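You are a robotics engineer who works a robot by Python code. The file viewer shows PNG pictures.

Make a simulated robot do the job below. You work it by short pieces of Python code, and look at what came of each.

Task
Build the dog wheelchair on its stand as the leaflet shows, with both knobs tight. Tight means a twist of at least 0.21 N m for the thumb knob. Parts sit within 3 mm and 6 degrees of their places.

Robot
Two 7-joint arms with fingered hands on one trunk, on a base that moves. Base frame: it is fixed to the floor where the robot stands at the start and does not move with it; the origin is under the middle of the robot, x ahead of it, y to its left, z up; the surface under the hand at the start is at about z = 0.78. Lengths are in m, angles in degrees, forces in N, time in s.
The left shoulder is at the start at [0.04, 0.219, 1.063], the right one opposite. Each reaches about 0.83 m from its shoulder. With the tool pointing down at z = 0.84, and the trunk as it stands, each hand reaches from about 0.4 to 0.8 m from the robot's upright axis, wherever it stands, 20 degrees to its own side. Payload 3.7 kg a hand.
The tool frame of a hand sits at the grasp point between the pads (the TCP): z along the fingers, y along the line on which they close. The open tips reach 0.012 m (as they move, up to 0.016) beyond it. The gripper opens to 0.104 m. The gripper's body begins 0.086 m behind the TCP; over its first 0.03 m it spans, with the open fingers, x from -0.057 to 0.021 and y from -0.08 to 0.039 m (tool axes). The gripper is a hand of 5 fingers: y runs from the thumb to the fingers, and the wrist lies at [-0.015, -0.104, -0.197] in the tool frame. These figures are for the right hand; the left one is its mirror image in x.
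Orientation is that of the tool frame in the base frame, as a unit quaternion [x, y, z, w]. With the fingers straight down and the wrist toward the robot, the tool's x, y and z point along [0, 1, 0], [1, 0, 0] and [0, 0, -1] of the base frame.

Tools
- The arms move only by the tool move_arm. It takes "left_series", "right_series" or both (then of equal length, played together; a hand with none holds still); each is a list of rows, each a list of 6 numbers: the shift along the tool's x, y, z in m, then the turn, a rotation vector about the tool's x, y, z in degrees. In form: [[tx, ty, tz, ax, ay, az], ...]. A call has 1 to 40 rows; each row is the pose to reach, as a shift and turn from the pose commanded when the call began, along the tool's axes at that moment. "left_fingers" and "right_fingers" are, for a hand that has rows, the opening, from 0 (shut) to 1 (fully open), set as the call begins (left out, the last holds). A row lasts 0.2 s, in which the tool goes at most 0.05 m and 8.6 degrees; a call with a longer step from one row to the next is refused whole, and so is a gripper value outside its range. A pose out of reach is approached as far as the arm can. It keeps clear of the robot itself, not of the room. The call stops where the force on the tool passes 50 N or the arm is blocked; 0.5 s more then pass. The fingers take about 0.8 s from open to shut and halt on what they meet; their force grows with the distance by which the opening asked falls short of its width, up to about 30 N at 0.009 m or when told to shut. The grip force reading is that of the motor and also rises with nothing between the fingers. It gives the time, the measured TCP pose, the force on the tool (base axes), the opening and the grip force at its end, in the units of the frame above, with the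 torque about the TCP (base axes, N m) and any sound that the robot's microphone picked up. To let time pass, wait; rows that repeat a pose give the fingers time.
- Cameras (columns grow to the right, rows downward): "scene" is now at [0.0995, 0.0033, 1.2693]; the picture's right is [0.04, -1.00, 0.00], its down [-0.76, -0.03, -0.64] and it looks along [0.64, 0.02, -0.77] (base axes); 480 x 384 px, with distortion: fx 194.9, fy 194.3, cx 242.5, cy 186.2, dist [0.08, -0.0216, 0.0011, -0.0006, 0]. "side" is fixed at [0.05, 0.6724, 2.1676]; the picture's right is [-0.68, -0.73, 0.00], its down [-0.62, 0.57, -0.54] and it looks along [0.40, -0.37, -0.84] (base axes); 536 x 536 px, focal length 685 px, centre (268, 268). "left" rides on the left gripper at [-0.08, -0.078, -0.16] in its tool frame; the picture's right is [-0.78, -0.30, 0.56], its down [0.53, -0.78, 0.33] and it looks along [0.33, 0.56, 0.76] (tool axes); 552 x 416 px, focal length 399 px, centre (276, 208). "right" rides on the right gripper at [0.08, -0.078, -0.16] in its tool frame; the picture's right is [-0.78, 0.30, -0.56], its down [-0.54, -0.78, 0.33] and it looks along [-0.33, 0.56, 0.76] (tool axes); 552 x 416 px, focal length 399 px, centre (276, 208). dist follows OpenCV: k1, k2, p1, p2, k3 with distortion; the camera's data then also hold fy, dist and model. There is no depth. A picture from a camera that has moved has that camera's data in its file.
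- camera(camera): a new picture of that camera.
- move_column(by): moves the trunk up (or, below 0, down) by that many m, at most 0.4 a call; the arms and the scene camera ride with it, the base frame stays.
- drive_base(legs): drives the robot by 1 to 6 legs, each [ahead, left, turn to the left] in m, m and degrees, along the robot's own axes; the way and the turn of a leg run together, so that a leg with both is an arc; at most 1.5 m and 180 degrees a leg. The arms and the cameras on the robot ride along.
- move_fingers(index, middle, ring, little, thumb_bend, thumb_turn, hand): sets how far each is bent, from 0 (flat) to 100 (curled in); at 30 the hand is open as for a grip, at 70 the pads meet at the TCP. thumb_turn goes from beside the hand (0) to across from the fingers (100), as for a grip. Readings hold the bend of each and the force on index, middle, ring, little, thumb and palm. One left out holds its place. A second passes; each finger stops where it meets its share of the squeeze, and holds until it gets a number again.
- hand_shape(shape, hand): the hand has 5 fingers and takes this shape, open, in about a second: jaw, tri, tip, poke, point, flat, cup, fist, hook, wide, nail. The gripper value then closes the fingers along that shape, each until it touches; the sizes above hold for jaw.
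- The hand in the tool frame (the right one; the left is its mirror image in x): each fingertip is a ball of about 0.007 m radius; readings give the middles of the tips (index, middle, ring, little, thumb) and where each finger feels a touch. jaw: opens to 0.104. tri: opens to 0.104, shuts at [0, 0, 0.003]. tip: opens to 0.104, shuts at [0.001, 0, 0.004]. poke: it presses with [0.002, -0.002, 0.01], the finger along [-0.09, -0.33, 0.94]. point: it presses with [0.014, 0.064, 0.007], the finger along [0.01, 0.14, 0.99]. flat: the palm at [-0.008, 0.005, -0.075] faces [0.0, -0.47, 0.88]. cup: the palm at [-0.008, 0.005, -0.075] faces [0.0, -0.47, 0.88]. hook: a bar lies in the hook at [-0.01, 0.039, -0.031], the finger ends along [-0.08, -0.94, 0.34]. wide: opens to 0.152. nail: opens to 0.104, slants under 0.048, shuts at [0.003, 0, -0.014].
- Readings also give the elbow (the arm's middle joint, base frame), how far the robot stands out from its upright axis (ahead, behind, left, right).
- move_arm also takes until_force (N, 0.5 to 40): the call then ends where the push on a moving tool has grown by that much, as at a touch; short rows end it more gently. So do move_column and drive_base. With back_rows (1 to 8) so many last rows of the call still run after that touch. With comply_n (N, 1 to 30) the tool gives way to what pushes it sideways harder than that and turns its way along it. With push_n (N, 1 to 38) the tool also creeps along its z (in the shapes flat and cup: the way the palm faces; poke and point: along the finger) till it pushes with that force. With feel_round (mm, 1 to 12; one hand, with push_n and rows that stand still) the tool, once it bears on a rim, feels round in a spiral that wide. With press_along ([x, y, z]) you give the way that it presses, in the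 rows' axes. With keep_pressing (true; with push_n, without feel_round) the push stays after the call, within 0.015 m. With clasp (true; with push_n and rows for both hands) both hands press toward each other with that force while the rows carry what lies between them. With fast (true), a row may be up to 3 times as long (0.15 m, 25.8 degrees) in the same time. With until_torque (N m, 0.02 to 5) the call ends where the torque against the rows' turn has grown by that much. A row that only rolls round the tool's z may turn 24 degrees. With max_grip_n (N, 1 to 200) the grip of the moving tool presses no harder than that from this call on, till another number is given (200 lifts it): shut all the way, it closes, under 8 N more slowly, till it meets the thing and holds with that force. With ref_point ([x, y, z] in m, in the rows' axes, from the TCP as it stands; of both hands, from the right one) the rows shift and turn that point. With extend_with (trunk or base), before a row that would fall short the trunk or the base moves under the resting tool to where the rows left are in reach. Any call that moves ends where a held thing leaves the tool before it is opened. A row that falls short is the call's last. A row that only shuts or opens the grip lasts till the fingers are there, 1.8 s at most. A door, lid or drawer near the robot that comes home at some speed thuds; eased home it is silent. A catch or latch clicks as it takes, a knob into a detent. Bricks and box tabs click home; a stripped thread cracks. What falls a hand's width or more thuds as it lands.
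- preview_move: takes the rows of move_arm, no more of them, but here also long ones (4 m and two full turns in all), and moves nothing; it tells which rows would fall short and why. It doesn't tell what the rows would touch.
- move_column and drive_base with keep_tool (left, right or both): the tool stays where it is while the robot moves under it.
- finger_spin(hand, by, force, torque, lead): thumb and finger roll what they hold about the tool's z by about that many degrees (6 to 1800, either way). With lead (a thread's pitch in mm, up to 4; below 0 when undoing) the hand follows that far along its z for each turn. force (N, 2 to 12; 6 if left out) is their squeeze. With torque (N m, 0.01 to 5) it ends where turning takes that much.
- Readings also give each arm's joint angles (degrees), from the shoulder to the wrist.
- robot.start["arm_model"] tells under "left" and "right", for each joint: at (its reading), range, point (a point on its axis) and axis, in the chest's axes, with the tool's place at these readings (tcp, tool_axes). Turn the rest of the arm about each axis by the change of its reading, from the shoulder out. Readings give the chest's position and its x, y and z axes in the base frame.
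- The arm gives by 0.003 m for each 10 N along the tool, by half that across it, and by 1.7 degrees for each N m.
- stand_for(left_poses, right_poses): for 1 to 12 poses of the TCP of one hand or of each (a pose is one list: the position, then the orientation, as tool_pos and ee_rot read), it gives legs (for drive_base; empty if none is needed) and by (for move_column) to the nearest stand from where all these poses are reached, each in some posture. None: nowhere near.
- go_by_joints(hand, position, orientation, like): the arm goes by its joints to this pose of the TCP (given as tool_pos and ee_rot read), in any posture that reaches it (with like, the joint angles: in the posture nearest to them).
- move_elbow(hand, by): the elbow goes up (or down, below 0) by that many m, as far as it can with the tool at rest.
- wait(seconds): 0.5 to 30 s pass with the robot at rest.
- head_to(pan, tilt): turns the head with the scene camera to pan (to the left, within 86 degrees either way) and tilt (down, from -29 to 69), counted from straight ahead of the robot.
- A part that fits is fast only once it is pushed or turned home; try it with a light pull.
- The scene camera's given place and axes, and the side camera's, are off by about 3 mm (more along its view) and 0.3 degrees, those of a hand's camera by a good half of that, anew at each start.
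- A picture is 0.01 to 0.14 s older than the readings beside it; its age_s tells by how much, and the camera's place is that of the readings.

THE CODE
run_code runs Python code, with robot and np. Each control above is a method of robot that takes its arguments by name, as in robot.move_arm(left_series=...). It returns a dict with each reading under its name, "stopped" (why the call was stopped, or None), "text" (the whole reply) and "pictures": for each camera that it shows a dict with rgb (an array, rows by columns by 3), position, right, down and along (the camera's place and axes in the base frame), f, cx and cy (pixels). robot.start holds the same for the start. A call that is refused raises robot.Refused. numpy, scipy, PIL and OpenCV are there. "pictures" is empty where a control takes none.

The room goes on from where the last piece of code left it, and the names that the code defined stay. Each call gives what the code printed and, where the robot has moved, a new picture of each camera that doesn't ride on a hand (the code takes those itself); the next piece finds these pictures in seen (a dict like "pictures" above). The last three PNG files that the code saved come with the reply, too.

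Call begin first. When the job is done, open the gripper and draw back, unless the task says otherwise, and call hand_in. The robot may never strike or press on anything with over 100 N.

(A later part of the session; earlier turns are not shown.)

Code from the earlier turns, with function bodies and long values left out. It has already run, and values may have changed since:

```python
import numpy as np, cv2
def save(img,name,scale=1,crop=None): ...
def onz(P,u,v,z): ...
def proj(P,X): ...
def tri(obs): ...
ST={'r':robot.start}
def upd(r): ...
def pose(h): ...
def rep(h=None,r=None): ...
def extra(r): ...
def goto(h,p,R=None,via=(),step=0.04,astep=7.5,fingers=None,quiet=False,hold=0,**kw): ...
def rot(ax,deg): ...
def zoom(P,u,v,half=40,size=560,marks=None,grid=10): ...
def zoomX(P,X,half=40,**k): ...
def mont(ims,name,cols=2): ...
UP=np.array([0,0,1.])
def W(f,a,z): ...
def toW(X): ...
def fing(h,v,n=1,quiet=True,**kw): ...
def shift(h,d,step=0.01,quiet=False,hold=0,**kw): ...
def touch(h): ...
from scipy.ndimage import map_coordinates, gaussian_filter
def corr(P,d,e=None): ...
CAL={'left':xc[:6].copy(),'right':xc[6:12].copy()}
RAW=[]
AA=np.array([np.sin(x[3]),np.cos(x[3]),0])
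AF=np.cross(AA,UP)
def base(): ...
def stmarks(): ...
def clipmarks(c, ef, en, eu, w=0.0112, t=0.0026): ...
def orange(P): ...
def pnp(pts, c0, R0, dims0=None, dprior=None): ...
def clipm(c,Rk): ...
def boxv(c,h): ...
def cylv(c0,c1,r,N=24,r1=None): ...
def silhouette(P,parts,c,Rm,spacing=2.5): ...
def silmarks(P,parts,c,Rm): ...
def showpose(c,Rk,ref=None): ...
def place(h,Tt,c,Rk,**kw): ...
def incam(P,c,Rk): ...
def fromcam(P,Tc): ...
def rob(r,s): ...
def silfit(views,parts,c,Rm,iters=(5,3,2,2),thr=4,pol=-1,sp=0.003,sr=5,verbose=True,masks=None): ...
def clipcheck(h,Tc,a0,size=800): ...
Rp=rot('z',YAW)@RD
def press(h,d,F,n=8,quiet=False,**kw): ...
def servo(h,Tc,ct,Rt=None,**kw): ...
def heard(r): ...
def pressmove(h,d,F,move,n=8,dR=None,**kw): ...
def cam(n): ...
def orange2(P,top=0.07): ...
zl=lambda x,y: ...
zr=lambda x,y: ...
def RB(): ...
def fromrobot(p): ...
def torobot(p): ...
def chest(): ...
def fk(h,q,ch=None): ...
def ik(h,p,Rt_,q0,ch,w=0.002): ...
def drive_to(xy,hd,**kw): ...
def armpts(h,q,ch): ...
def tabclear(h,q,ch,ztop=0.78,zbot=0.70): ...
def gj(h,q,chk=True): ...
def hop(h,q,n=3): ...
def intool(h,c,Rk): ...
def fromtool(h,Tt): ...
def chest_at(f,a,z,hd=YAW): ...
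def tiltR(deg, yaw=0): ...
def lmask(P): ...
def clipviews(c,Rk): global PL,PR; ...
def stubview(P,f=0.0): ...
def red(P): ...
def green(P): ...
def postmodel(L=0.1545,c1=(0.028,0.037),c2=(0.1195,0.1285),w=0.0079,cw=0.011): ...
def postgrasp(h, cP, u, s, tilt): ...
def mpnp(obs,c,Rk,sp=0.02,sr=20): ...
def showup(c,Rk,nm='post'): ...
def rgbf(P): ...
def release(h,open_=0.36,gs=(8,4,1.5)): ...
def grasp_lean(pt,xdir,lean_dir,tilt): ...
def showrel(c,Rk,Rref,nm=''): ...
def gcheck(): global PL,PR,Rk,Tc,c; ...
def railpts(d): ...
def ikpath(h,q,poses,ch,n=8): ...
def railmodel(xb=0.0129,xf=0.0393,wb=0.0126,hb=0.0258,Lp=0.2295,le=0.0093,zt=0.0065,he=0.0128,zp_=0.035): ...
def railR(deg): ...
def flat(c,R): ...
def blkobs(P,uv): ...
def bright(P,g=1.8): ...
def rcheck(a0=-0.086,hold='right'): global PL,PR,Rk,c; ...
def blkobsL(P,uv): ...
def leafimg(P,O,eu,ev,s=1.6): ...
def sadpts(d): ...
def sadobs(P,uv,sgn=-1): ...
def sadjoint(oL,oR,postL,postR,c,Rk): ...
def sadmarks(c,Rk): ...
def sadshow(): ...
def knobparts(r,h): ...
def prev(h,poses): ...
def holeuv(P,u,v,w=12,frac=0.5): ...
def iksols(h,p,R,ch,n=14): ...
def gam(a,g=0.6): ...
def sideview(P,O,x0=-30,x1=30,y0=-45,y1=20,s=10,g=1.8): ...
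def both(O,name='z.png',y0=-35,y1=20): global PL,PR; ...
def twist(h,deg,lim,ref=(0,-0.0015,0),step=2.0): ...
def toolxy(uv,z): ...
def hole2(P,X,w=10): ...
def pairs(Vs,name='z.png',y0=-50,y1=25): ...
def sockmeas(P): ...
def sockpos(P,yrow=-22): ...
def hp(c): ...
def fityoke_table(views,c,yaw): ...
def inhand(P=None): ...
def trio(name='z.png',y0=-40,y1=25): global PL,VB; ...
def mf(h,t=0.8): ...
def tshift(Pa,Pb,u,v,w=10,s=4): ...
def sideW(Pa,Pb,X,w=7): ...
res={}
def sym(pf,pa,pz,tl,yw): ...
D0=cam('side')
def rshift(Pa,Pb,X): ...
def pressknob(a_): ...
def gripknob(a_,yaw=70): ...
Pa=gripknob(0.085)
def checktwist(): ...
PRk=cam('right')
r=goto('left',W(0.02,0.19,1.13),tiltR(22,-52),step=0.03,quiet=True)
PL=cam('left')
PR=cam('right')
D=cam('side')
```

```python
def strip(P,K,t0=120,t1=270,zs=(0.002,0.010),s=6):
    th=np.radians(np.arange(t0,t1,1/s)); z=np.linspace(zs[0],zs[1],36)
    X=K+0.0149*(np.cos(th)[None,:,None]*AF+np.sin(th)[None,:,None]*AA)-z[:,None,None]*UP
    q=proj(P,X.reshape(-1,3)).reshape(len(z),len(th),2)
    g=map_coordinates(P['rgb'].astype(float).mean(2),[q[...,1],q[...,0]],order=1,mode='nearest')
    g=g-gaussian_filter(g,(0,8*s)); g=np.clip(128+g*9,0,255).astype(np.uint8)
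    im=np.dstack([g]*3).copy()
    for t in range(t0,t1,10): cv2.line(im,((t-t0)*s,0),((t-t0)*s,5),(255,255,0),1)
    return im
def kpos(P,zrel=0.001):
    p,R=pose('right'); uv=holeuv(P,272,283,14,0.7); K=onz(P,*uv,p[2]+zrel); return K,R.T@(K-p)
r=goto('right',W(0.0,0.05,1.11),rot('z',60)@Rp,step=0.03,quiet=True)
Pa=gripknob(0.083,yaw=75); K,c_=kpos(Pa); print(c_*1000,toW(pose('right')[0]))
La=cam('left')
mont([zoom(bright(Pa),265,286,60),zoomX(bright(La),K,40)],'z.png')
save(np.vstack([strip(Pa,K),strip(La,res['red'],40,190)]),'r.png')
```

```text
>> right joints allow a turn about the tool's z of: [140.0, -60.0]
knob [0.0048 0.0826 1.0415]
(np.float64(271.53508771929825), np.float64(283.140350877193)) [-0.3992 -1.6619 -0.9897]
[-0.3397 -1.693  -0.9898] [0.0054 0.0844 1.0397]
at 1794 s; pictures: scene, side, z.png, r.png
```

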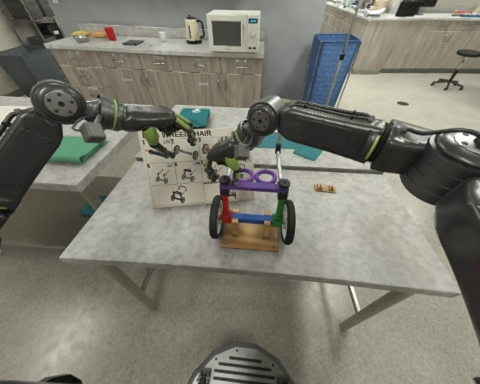

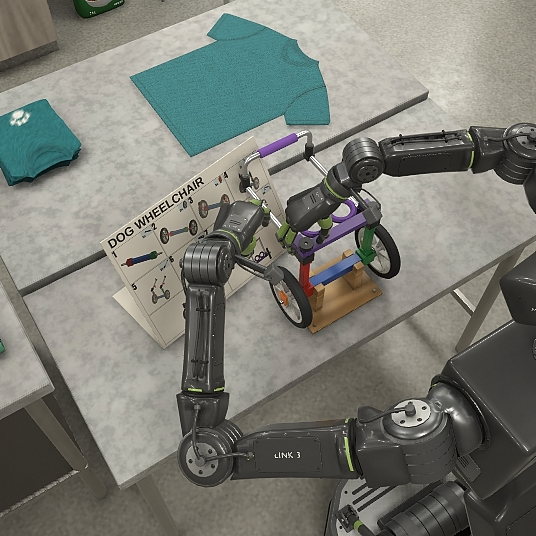

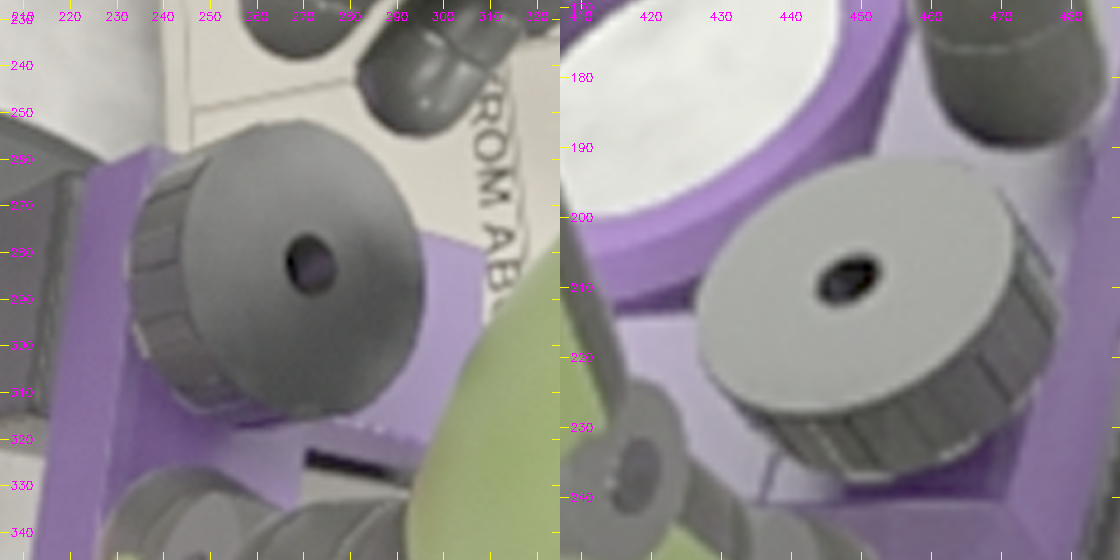

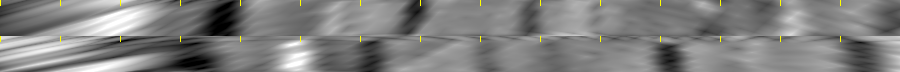

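```python
def grip_freeze(g=20):
    r=fing('right',0,n=2,max_grip_n=8); 
    for i in range(4):
        r=fing('right',0,n=2,max_grip_n=g); ff=r['right_finger forces']
        if ff[4]>g*0.85: break
    r=upd(robot.move_fingers(hand='right',little=100)); touch('right'); print(r['right_force'],r['right_finger forces'])
def twistlog(K,tmax=0.28,nmax=10,d=3,t0=110,t1=210):
    out=[]
    for i in range(nmax):
        r=ST['r']
        if r['right_force'][2]<2.0: r=press('right',-UP,4,n=3,quiet=True); h=heard(r); print('  press',h) if h else None
        r=twist('right',d,0.15,step=1.5); L=cam('left'); STR.append(strip(L,K,t0,t1,s=9)); LS.append(L)
        ff=r['right_finger forces']
        if r['right_moment'][2]>tmax or min(ff[0],ff[1])<3 or np.hypot(*r['right_force'][:2])>4.5: break
grip_freeze()
r=press('right',-UP,4,n=5,quiet=True); print(heard(r))
r=upd(robot.wait(seconds=1)); print(r['right_force'],r['right_moment'],r['right_finger forces'])
L=cam('left'); KRr=onz(L,*hole2(L,res['red'],9),1.0418); STR=[strip(L,KRr,110,210,s=9)]; LS=[L]
twistlog(KRr,nmax=6)
save(np.vstack(STR),'r.png'); mont([zoomX(bright(LS[0]),KRr,40),zoomX(bright(LS[-1]),KRr,40)],'z.png')
```

```text
['right_touch: [[0.0062, 0.0127, 0.004], [-0.0068, 0.0117, 0.0034], -, -, [0.0001, -0.015, 0.0034]]'] [[8.2, 17.4, 4.3], [-9.6, 17.1, 3.9], [-25.6, -4.6, -65.2], [-36.0, -10.0, -67.0], [-0.4, -20.5, 3.5]]
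[-1.4, -0.2, -0.2] [6.5, 7.0, 0.0, 0.0, 13.6, 0.1]
[]
[-1.1, -1.1, 4.1] [-0.03, 0.01, 0.03] [7.0, 7.1, 0.1, 0.0, 14.6, 0.1]
yaw 72.3 F [-1.1, -0.3, 3.7] M [-0.03, 0.03, 0.11] ff [6.7, 7.6, 0.0, 0.1, 15.3, 0.0]  [] []
yaw 69.3 F [-1.0, -1.6, 3.5] M [0.01, 0.0, 0.11] ff [6.5, 8.3, 0.0, 0.0, 15.6, 0.1]  [] []
yaw 66.4 F [-1.8, -0.3, 2.8] M [-0.01, -0.01, 0.14] ff [7.1, 8.6, 0.0, 0.0, 15.1, 0.0]  [] []
yaw 63.5 F [-3.1, 0.0, 3.9] M [0.0, -0.02, 0.16] ff [6.9, 8.2, 0.0, 0.0, 15.6, 0.0]  [] []
yaw 60.4 F [-2.4, 0.2, 2.6] M [0.02, -0.05, 0.18] ff [6.5, 8.3, 0.0, 0.0, 15.7, 0.0]  [] []
yaw 57.6 F [-2.4, 0.8, 4.0] M [0.01, -0.02, 0.2] ff [6.3, 8.2, 0.0, 0.0, 15.6, 0.1]  [] []
at 1807 s; pictures: scene, side, r.png, z.png
```

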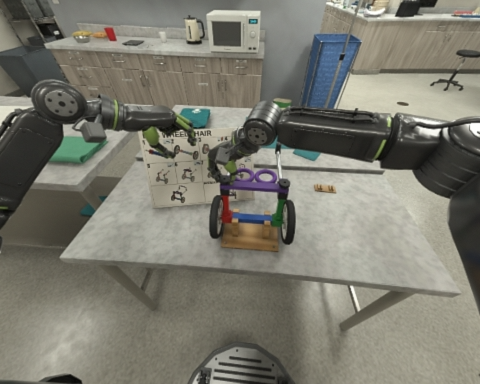

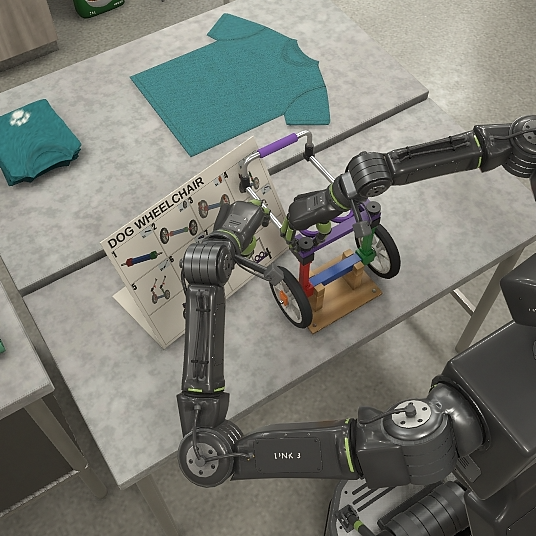

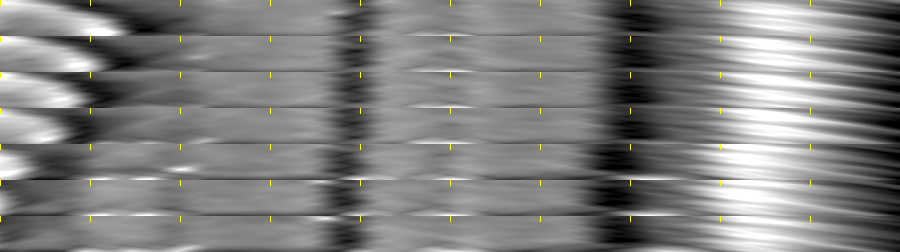

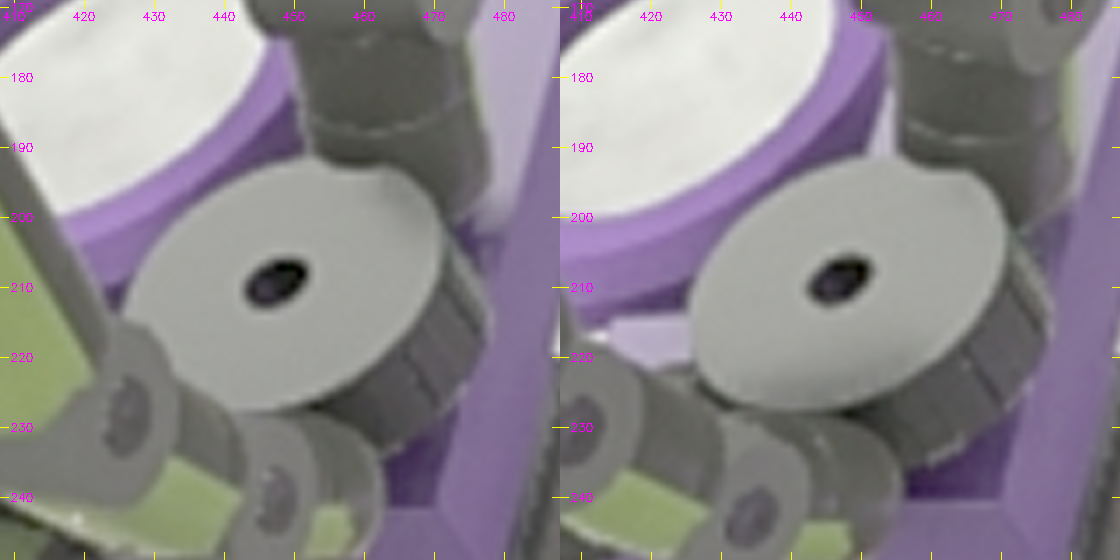

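```python
twistlog(KRr,tmax=0.255,nmax=4)
r=upd(robot.wait(seconds=1.5)); print(r['right_force'],r['right_moment'],heard(r))
L=cam('left'); STR.append(strip(L,KRr,110,210,s=9))
save(np.vstack(STR),'r.png'); mont([zoomX(bright(LS[0]),KRr,40),zoomX(bright(L),KRr,40)],'z.png')
```

```text
yaw 54.5 F [-1.4, 1.4, 2.9] M [0.03, 0.0, 0.23] ff [6.6, 8.1, 0.1, 0.0, 15.4, 0.1]  [] []
yaw 51.4 F [-0.2, 1.1, 3.4] M [0.04, -0.01, 0.2] ff [8.4, 6.4, 0.0, 0.0, 14.1, 0.1]  [] []
yaw 48.5 F [-1.7, 1.3, 3.8] M [-0.03, 0.05, 0.18] ff [8.3, 5.8, 0.0, 0.0, 14.6, 0.1]  [] []
yaw 45.6 F [-1.0, 0.2, 3.3] M [0.01, 0.03, 0.18] ff [8.2, 7.1, 0.0, 0.1, 14.7, 0.0]  [] []
[-1.1, 0.5, 2.8] [0.0, 0.01, 0.19] []
at 1813 s; pictures: scene, side, r.png, z.png
```

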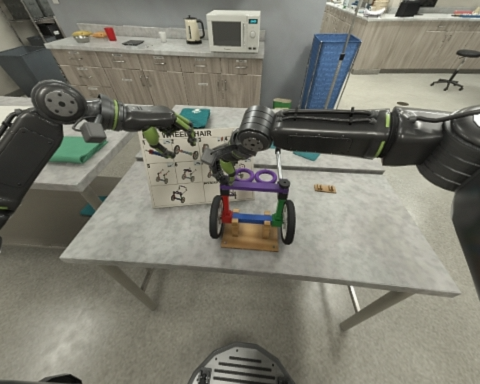

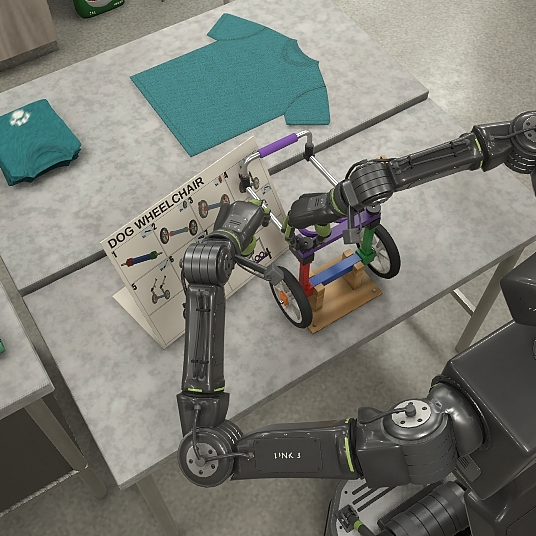

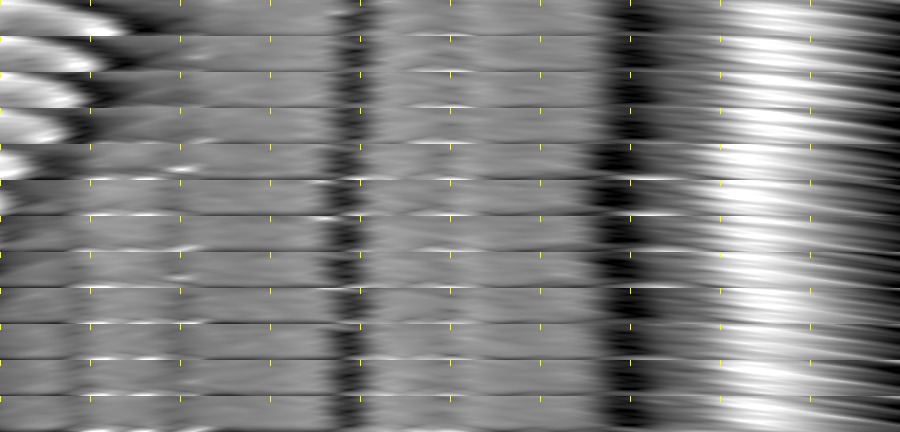

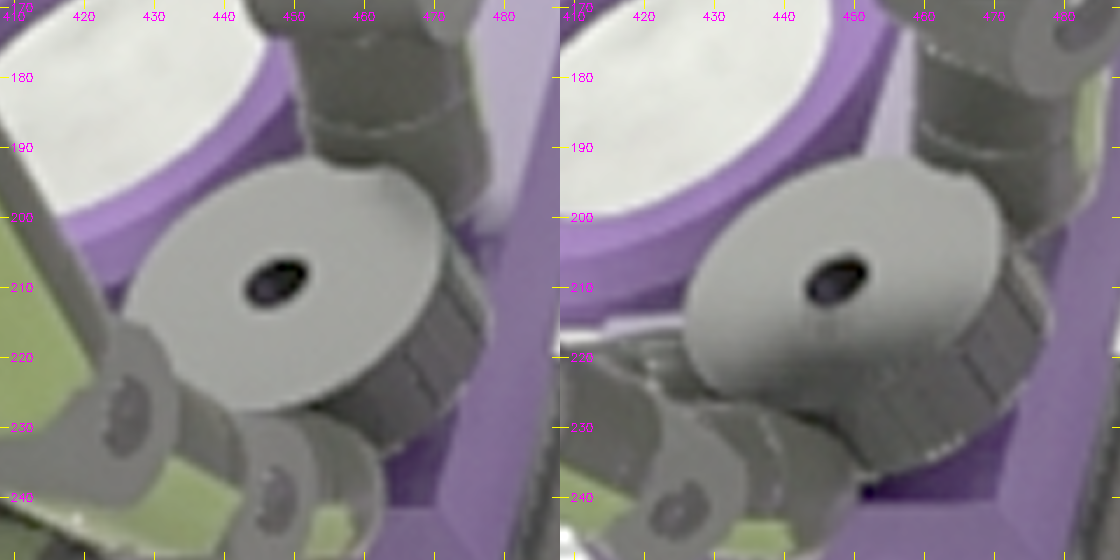

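```python
r=twist('right',-8,0.35,step=2)
r=shift('right',UP*0.001,hold=1,quiet=True)
r=fing('right',0.42,n=3,max_grip_n=200); print(heard(r))
r=shift('right',UP*0.03,step=0.008,quiet=True); print(heard(r))
r=goto('right',W(0.02,-0.19,1.13),tiltR(22,52),via=[(W(0.0,0.05,1.12),rot('z',45)@Rp)],step=0.03,quiet=True); extra(r)
PL=cam('left'); PR=cam('right')
def findviews(n,target):
    out=[]
    for i,(P,nm) in enumerate(RAW):
        if nm==n and np.linalg.norm(toW(P['position'])-target)<0.05: out.append(i)
    return out
il=findviews('left',toW(PL['position'])); ir=findviews('right',toW(PR['position'])); print(len(RAW),il,ir)
```

```text
yaw 53.0 F [-0.1, 1.2, 2.9] M [-0.05, 0.01, 0.11] ff [8.4, 6.4, 0.0, 0.0, 13.2, 0.1]  [] []
[]
[]
>> right joints allow a turn about the tool's z of: [180.0, -160.0]
491 [332, 457, 471, 476, 477, 478, 479, 480, 481, 482, 483, 484, 485, 486, 487, 488, 489] [66, 68, 69, 81, 83, 84, 92, 94, 95, 333, 458, 472, 490]
at 1822 s; pictures: scene, side
```

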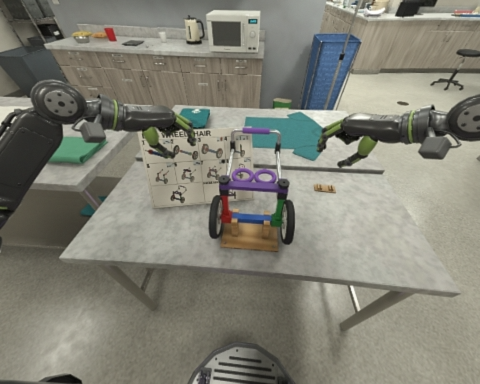

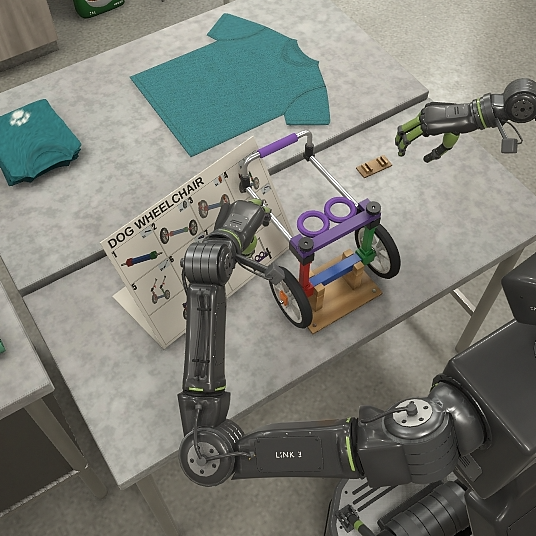

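```python
rows=[];ims=[]
for n,idx,a_,t0,t1 in (('left',[332,457,471,489],0.084,70,200),('right',[333,458,472,490],-0.086,160,290)):
    for i in idx:
        P=corr(RAW[i][0],CAL[n]); K=onz(P,*hole2(P,W(0.004,a_,1.0418),10),1.0418)
        rows.append(strip(P,K,t0,t1,s=8)); ims.append(zoomX(bright(P),K-UP*0.005,32,size=400))
    rows.append(np.zeros((12,rows[0].shape[1],3),np.uint8))
save(np.vstack(rows),'r.png'); mont(ims,'z.png',4)
```

```text
at 1822 s; pictures: r.png, z.png
```

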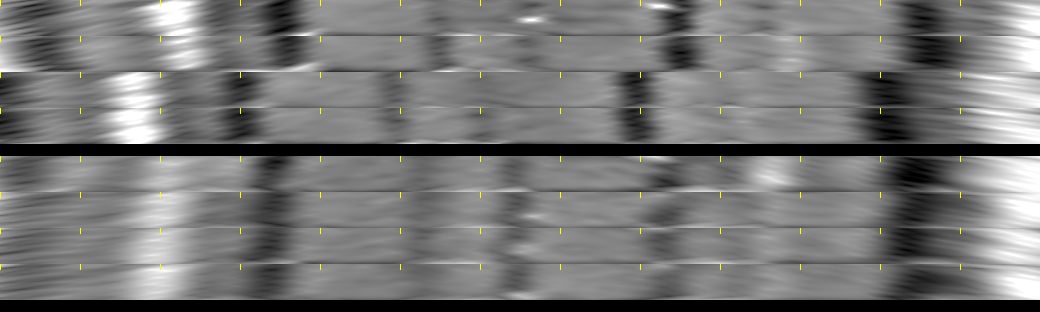

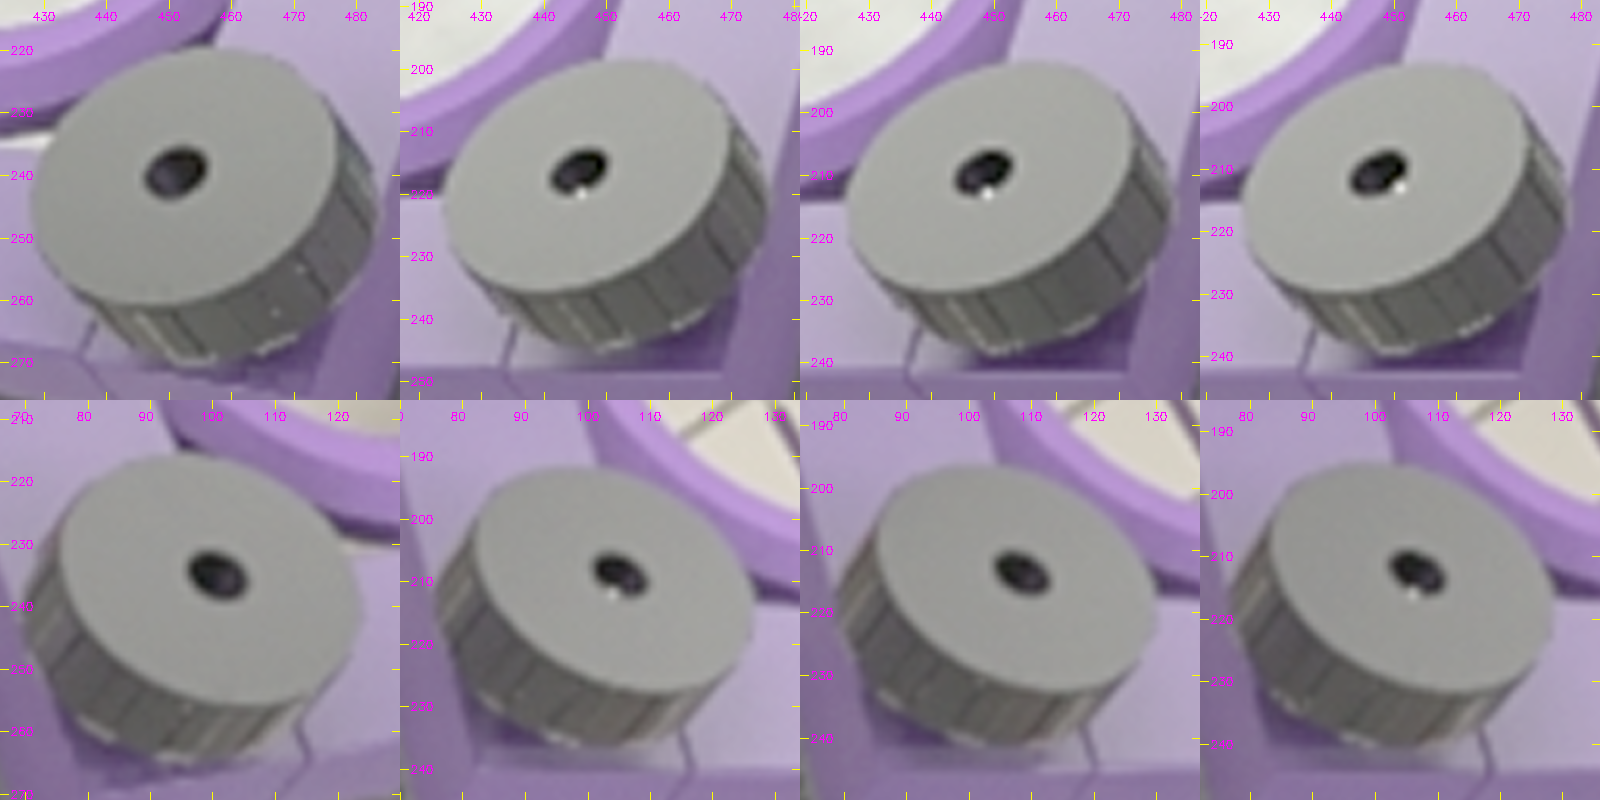

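```python
import inspect
L=cam('left'); Rr=cam('right'); S=cam('scene')
from PIL import Image
Image.fromarray(np.hstack([L['rgb'],Rr['rgb']])).resize((1656,624)).save('a.png')
Image.fromarray(S['rgb']).resize((960,768)).save('b.png')
```

```text
at 1822 s; pictures: a.png, b.png
```

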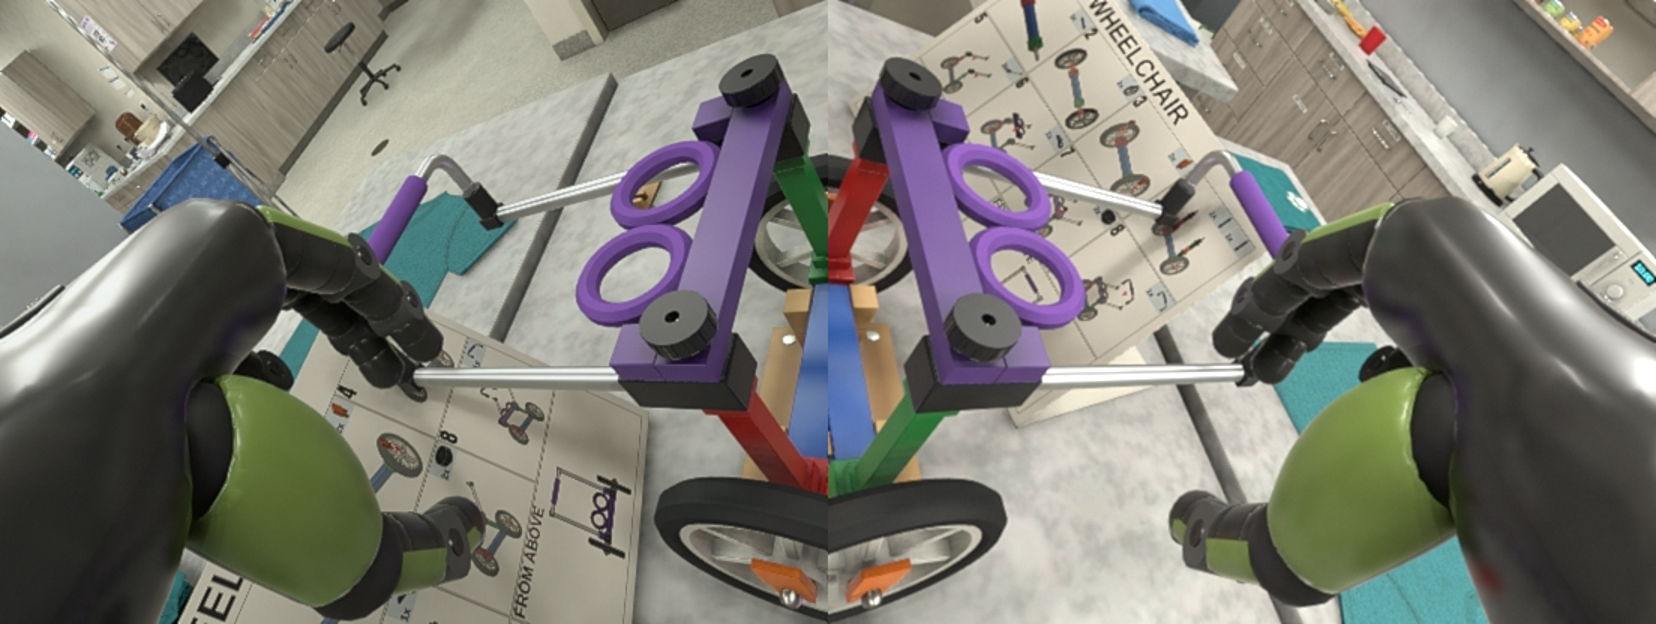

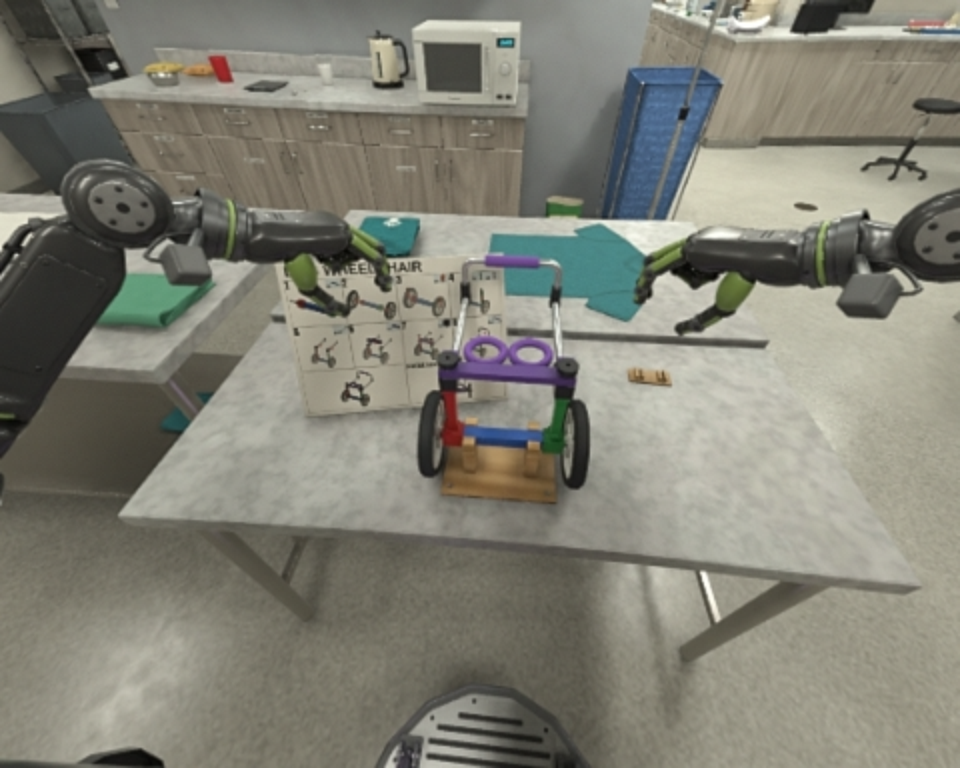

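```python
Kr=W(0.0046,0.0831,1.042); Kg=W(0.0043,-0.0869,1.042)
STR=[strip(L,Kr,110,210,s=9)]; LS=[L]
Rk=rot('z',60)@Rp
print(prev('right',[(W(0.0,0.083,1.11),Rk)]))
r=goto('right',W(0.0,0.083,1.11),Rk,step=0.025,quiet=True); extra(r)
PR=gripknob(0.083,70)
K,c=kpos(PR); print(toW(K),c*1000); rep('right')
L=cam('left')
mont([zoom(PR,272,283,110),zoomX(L,Kr,90)],'a.png')
```

```text
every row is in reach
right fingertips at the last pose, as now bent (base frame): [[0.579, 0.11, 1.106], [0.593, 0.099, 1.106], [0.582, 0.061, 1.165], [0.589, 0.052, 1.172], [0.548, 0.06, 1.107]]
>> right joints allow a turn about the tool's z of: [110.0, -70.0]
>> right joints allow a turn about the tool's z of: [140.0, -60.0]
knob [0.0043 0.0827 1.0415]
(np.float64(272.23275862068965), np.float64(282.80172413793105)) [-0.5982 -2.0188 -1.    ]
[0.0057 0.0822 1.0404] [-0.6248 -2.0239 -1.    ]
right pos [0.5736 0.0821 1.0394] q [0.262, 0.965, 0.0, 0.0] F [0.3, 0.2, 0.3] M [0.01, 0.02, 0.0] gap 0.0446 grip 0.1 ff [0.0, 0.0, 0.0, 0.0, 0.0, 0.1] J [97.7, 13.4, -94.1, 81.1, 99.7, -51.8, -3.4]
at 1828 s; pictures: scene, side, a.png
```

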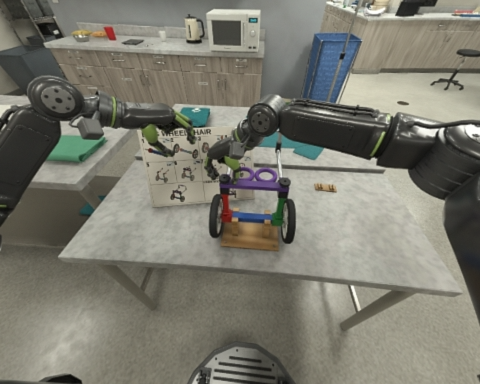

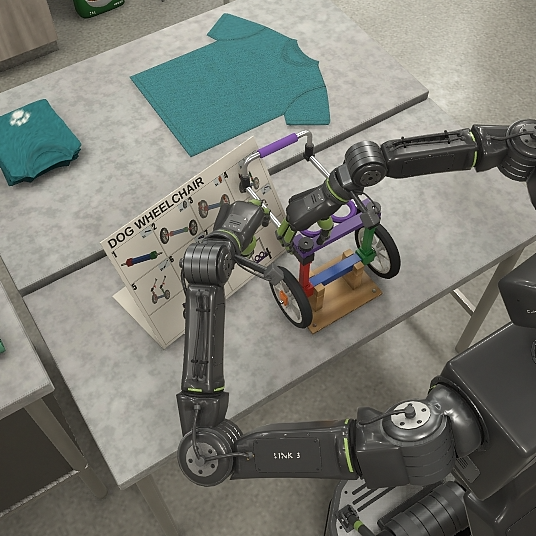

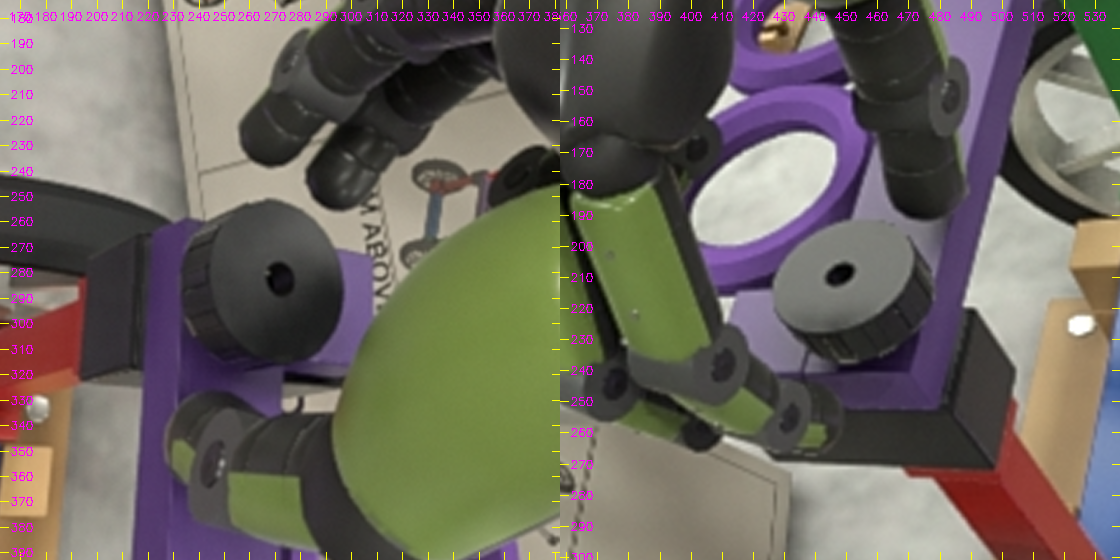

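```python
for g in (8,16,24,24):
    r=fing('right',0,n=2,max_grip_n=g); print(g,r['right_force'],r['right_moment'],r['right_finger forces'],r['right_finger_gap'],heard(r))
touch('right')
r=upd(robot.wait(seconds=0.6)); print(r['right_force'],r['right_moment'],r['right_finger forces'],heard(r))
L=cam('left'); STR.append(strip(L,Kr,110,210,s=9)); LS.append(L)
PR=cam('right')
mont([zoom(PR,272,283,110),zoomX(L,Kr,90)],'a.png'); Image.fromarray(np.vstack(STR)).save('b.png')
```

```text
8 [1.1, 0.0, 0.7] [0.01, -0.01, 0.02] [2.6, 3.7, 0.0, 0.0, 5.3, 0.0] 0.0236 []
16 [-0.8, 1.2, 0.0] [-0.01, -0.04, 0.03] [5.1, 6.0, 0.0, 0.1, 10.1, 0.0] 0.0234 []
24 [0.7, 0.7, -0.4] [0.03, -0.02, -0.01] [6.8, 9.0, 0.1, 0.0, 14.4, 0.1] 0.0213 []
24 [0.8, 0.5, -0.7] [-0.01, -0.01, 0.01] [7.1, 9.2, 0.0, 0.0, 14.6, 0.2] 0.0212 []
['right_touch: [[0.0073, 0.0142, 0.0042], [-0.0067, 0.0131, 0.0047], -, -, [-0.0001, -0.0151, 0.0033]]'] [[9.3, 18.5, 4.0], [-8.1, 16.5, 3.9], [-25.1, -4.8, -66.2], [-37.0, -5.9, -70.1], [-0.5, -20.5, 3.1]]
[0.2, 0.0, -0.4] [0.0, -0.03, 0.02] [7.1, 9.1, 0.0, 0.1, 14.6, 0.0] []
at 1833 s; pictures: scene, side, a.png, b.png
```

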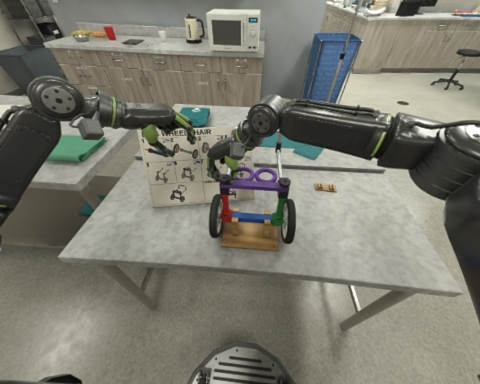

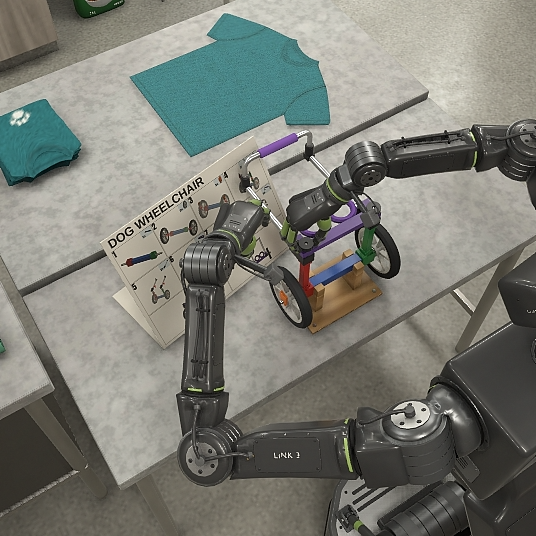

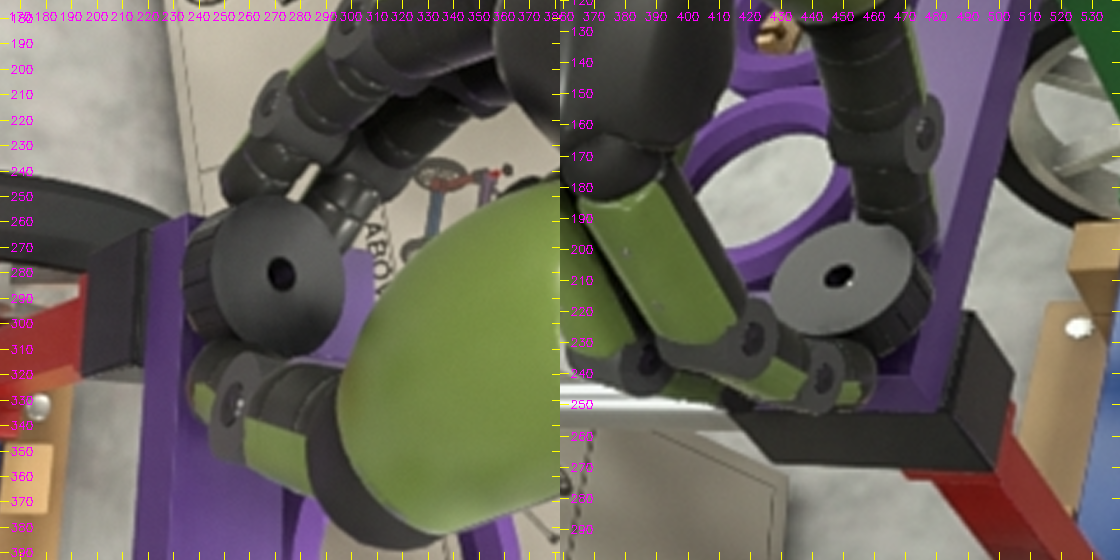

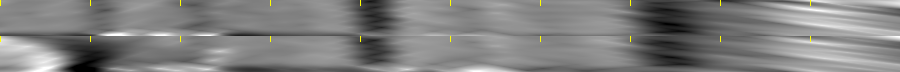

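```python
print(ST['r']['text'])
for g in (27,30):
    r=fing('right',0,n=3,max_grip_n=g); print(g,r['right_force'],r['right_moment'],r['right_finger forces'],r['right_finger_gap'],r['right_grip_force'],heard(r)); extra(r)
touch('right')
```

```text
t: 1832.5
left_tool_pos: [0.6074, 0.1849, 1.1288]
left_ee_rot: [0.953, 0.237, 0.047, 0.184]
left_force: [0.2, 0.8, 0.1]
left_mean force: [-0.19, 0.06, 0.16]
left_moment: [0.0, 0.01, 0.02]
left_finger_gap: 0.0441
left_grip_force: 0.0
left_shape: tri
left_bend: [53.0, 53.0, 95.0, 96.0, 52.0, 100.0]
left_finger forces: [0.0, 0.0, 0.1, 0.1, 0.1, 0.0]
left_fingertips: [[-0.0091, 0.0285, 0.004], [0.0087, 0.029, 0.0039], [0.0251, -0.0079, -0.0555], [0.0362, -0.0088, -0.0616], [0.0004, -0.0299, 0.0021]]
left_joint angles: [57.2, 53.5, -29.4, 103.5, 91.2, -68.0, -14.5]
left_elbow: [0.3551, 0.5, 1.1107]
right_tool_pos: [0.5725, 0.0817, 1.0391]
right_ee_rot: [0.262, 0.965, 0.001, 0.0]
right_force: [0.2, 0.0, -0.4]
right_mean force: [1.16, 0.47, -0.03]
right_moment: [0.0, -0.03, 0.02]
right_finger_gap: 0.0212
right_grip_force: 16.7
right_shape: tri
right_bend: [62.0, 63.0, 100.0, 100.0, 62.0, 100.0]
right_finger forces: [7.1, 9.1, 0.0, 0.1, 14.6, 0.0]
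right_fingertips: [[0.0093, 0.0185, 0.004], [-0.0081, 0.0165, 0.0039], [-0.0251, -0.0048, -0.0662], [-0.037, -0.0059, -0.0701], [-0.0005, -0.0205, 0.0031]]
right_touch: [[0.0072, 0.0139, 0.0034], [-0.0066, 0.0126, 0.0041], -, -, [-0.0001, -0.0144, 0.0035]]
right_joint angles: [97.7, 13.6, -94.1, 81.4, 99.6, -51.8, -3.3]
right_elbow: [0.352, -0.2522, 1.2402]
trunk travel left (down, up): [-0.438, 0.034]
robot x, y, heading: [0.0605, 0.0775, -10.4]
stands out: [0.572, 0.316, 0.549, 0.336]
chest position: [0.0622, 0.0818, 1.2007]
chest axes: [[0.9835, -0.1807, -0.0031], [0.1807, 0.9835, -0.0016], [0.0033, 0.0011, 1.0]]
head pan, tilt: [5.0, 45.0]
27 [0.6, -0.7, 0.2] [0.0, -0.02, 0.08] [9.5, 11.5, 0.1, 0.0, 19.0, 0.0] 0.0204 25.5 []
>> right joints allow a turn about the tool's z of: [140.0, -60.0]
30 [0.8, -2.5, 0.2] [0.0, 0.0, -0.07] [15.4, 17.4, 0.0, 0.0, 27.5, 0.1] 0.0178 30.2 []
>> right joints allow a turn about the tool's z of: [140.0, -60.0]
['right_touch: [[0.0104, 0.014, 0.0045], [-0.006, 0.0102, 0.0034], -, -, [0.003, -0.0138, 0.0035]]'] [[11.0, 18.0, 3.7], [-8.6, 13.3, 2.5], [-25.1, -4.8, -66.2], [-37.5, -4.9, -71.5], [2.1, -18.8, 2.8]]
at 1835 s; pictures: scene, side
```

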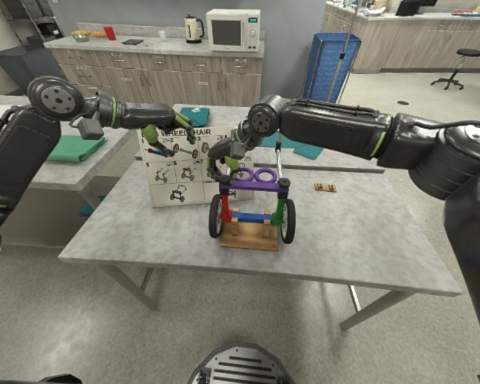

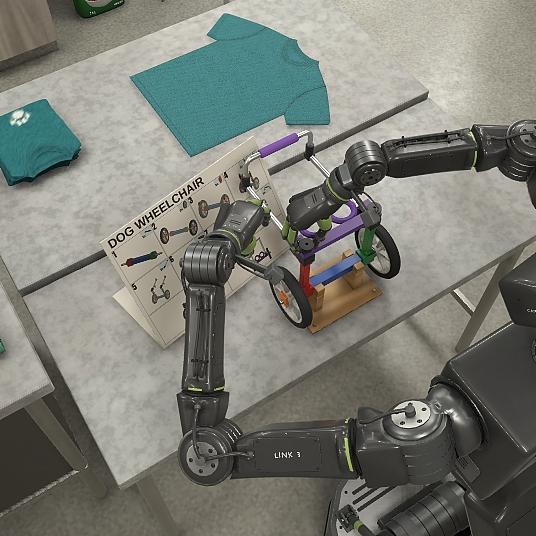

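```python
r=fing('right',0,n=2,max_grip_n=24); print(r['right_force'],r['right_moment'],r['right_finger forces'],r['right_finger_gap'],r['right_grip_force'],heard(r)); touch('right')
L=cam('left'); STR.append(strip(L,Kr,110,210,s=9)); LS.append(L)
twistlog(Kr,tmax=0.2,nmax=3,d=3)
touch('right')
PR=cam('right')
mont([zoom(PR,272,283,110),zoomX(LS[-1],Kr,90)],'a.png'); Image.fromarray(np.vstack(STR)).save('b.png')
```

```text
[1.2, -1.7, 0.6] [0.04, -0.01, -0.06] [14.0, 13.5, 0.0, 0.0, 23.3, 0.1] 0.018 24.5 []
['right_touch: [[0.0089, 0.0137, 0.0039], [-0.0072, 0.0111, 0.0031], -, -, [0.0022, -0.0144, 0.0029]]'] [[9.8, 18.1, 4.2], [-9.8, 13.0, 3.1], [-25.1, -4.8, -66.2], [-37.5, -4.9, -71.5], [1.4, -19.3, 2.9]]
yaw 67.3 F [0.4, -2.1, 4.9] M [-0.01, -0.02, -0.07] ff [13.3, 15.9, 0.1, 0.0, 21.8, 0.0]  [] []
yaw 64.2 F [0.2, -2.6, 2.8] M [-0.01, -0.03, -0.06] ff [12.6, 15.8, 0.0, 0.1, 21.9, 0.0]  [] []
yaw 61.3 F [1.0, -1.2, 4.3] M [-0.02, 0.01, -0.02] ff [13.2, 15.0, 0.1, 0.1, 21.3, 0.0]  [] []
['right_touch: [[0.008, 0.0134, 0.0028], [-0.0067, 0.0106, 0.0032], -, -, [-0.0021, -0.0136, 0.002]]'] [[9.1, 17.1, 3.3], [-10.1, 14.5, 3.1], [-25.1, -4.8, -66.2], [-37.5, -4.9, -71.5], [-3.0, -19.2, 2.2]]
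at 1840 s; pictures: scene, side, a.png, b.png
```

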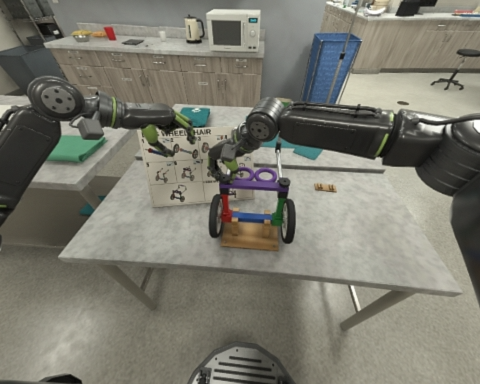

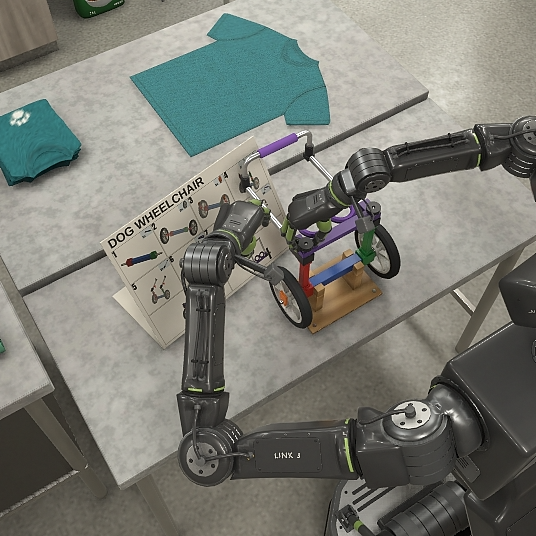

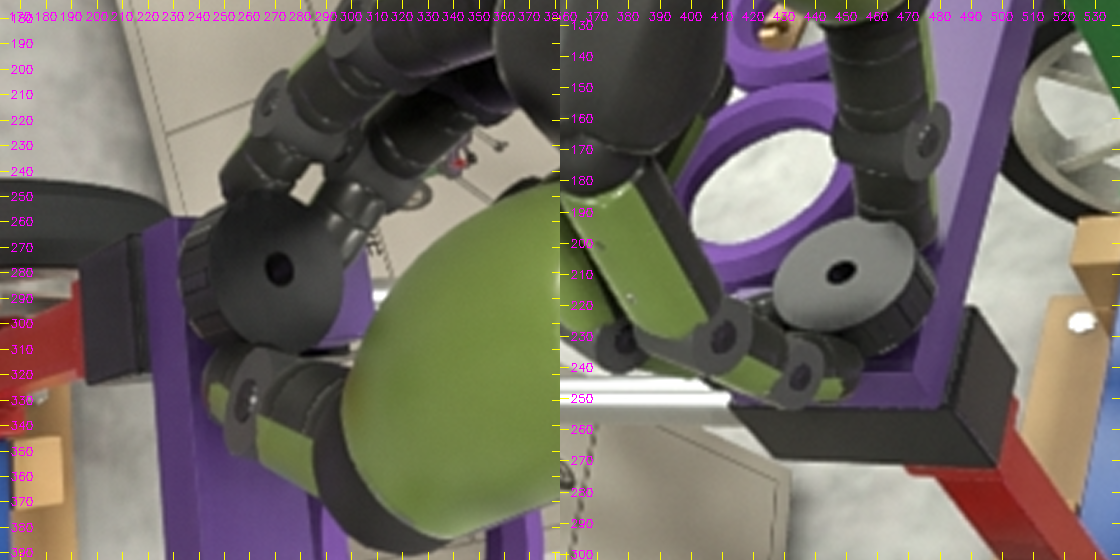

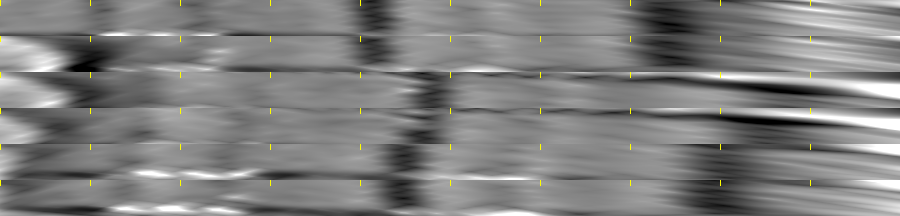

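```python
def Kfrom(P,K0):
    uv=holeuv(P,*proj(P,K0)[0],10,0.7); return onz(P,*uv,K0[2])
def strips(Ls,K0,t0=110,t1=210):
    out=[]
    for P in Ls:
        K=Kfrom(P,K0); print(np.round(toW(K)*1000,1),end=' '); out.append(strip(P,K,t0,t1,s=9))
    print(); return np.vstack(out)
twistlog(Kr,tmax=0.2,nmax=4,d=3)
touch('right')
PR=cam('right')
mont([zoom(PR,272,283,110),zoomX(LS[-1],Kr,90)],'a.png'); Image.fromarray(strips(LS,Kr)).save('b.png')
```

```text
yaw 58.4 F [-0.1, -2.3, 4.4] M [0.0, -0.03, 0.08] ff [14.0, 12.2, 0.0, 0.0, 22.8, 0.1]  [] []
yaw 55.6 F [1.2, -2.9, 4.8] M [0.05, -0.04, 0.18] ff [15.4, 12.1, 0.0, 0.1, 24.3, 0.1]  [] []
yaw 52.8 F [1.2, -1.6, 3.5] M [0.02, -0.07, 0.29] ff [16.1, 10.6, 0.1, 0.0, 25.9, 0.1]  [] []
['right_touch: [[0.0069, 0.0134, 0.0032], [-0.0054, 0.0114, 0.003], -, -, [-0.0009, -0.0153, 0.0022]]'] [[9.2, 16.6, 2.8], [-9.2, 14.9, 3.1], [-25.1, -4.8, -66.2], [-37.5, -4.9, -71.5], [-3.8, -18.8, 2.3]]
[   4.6   82.3 1042. ] [   5.1   81.7 1042. ] [   3.    82.1 1042. ] [   3.2   82.  1042. ] [   4.6   81.1 1042. ] [   4.9   80.8 1042. ] [   3.8   81.3 1042. ] [   3.9   81.  1042. ] [   4.    81.1 1042. ]
at 1844 s; pictures: scene, side, a.png, b.png
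```

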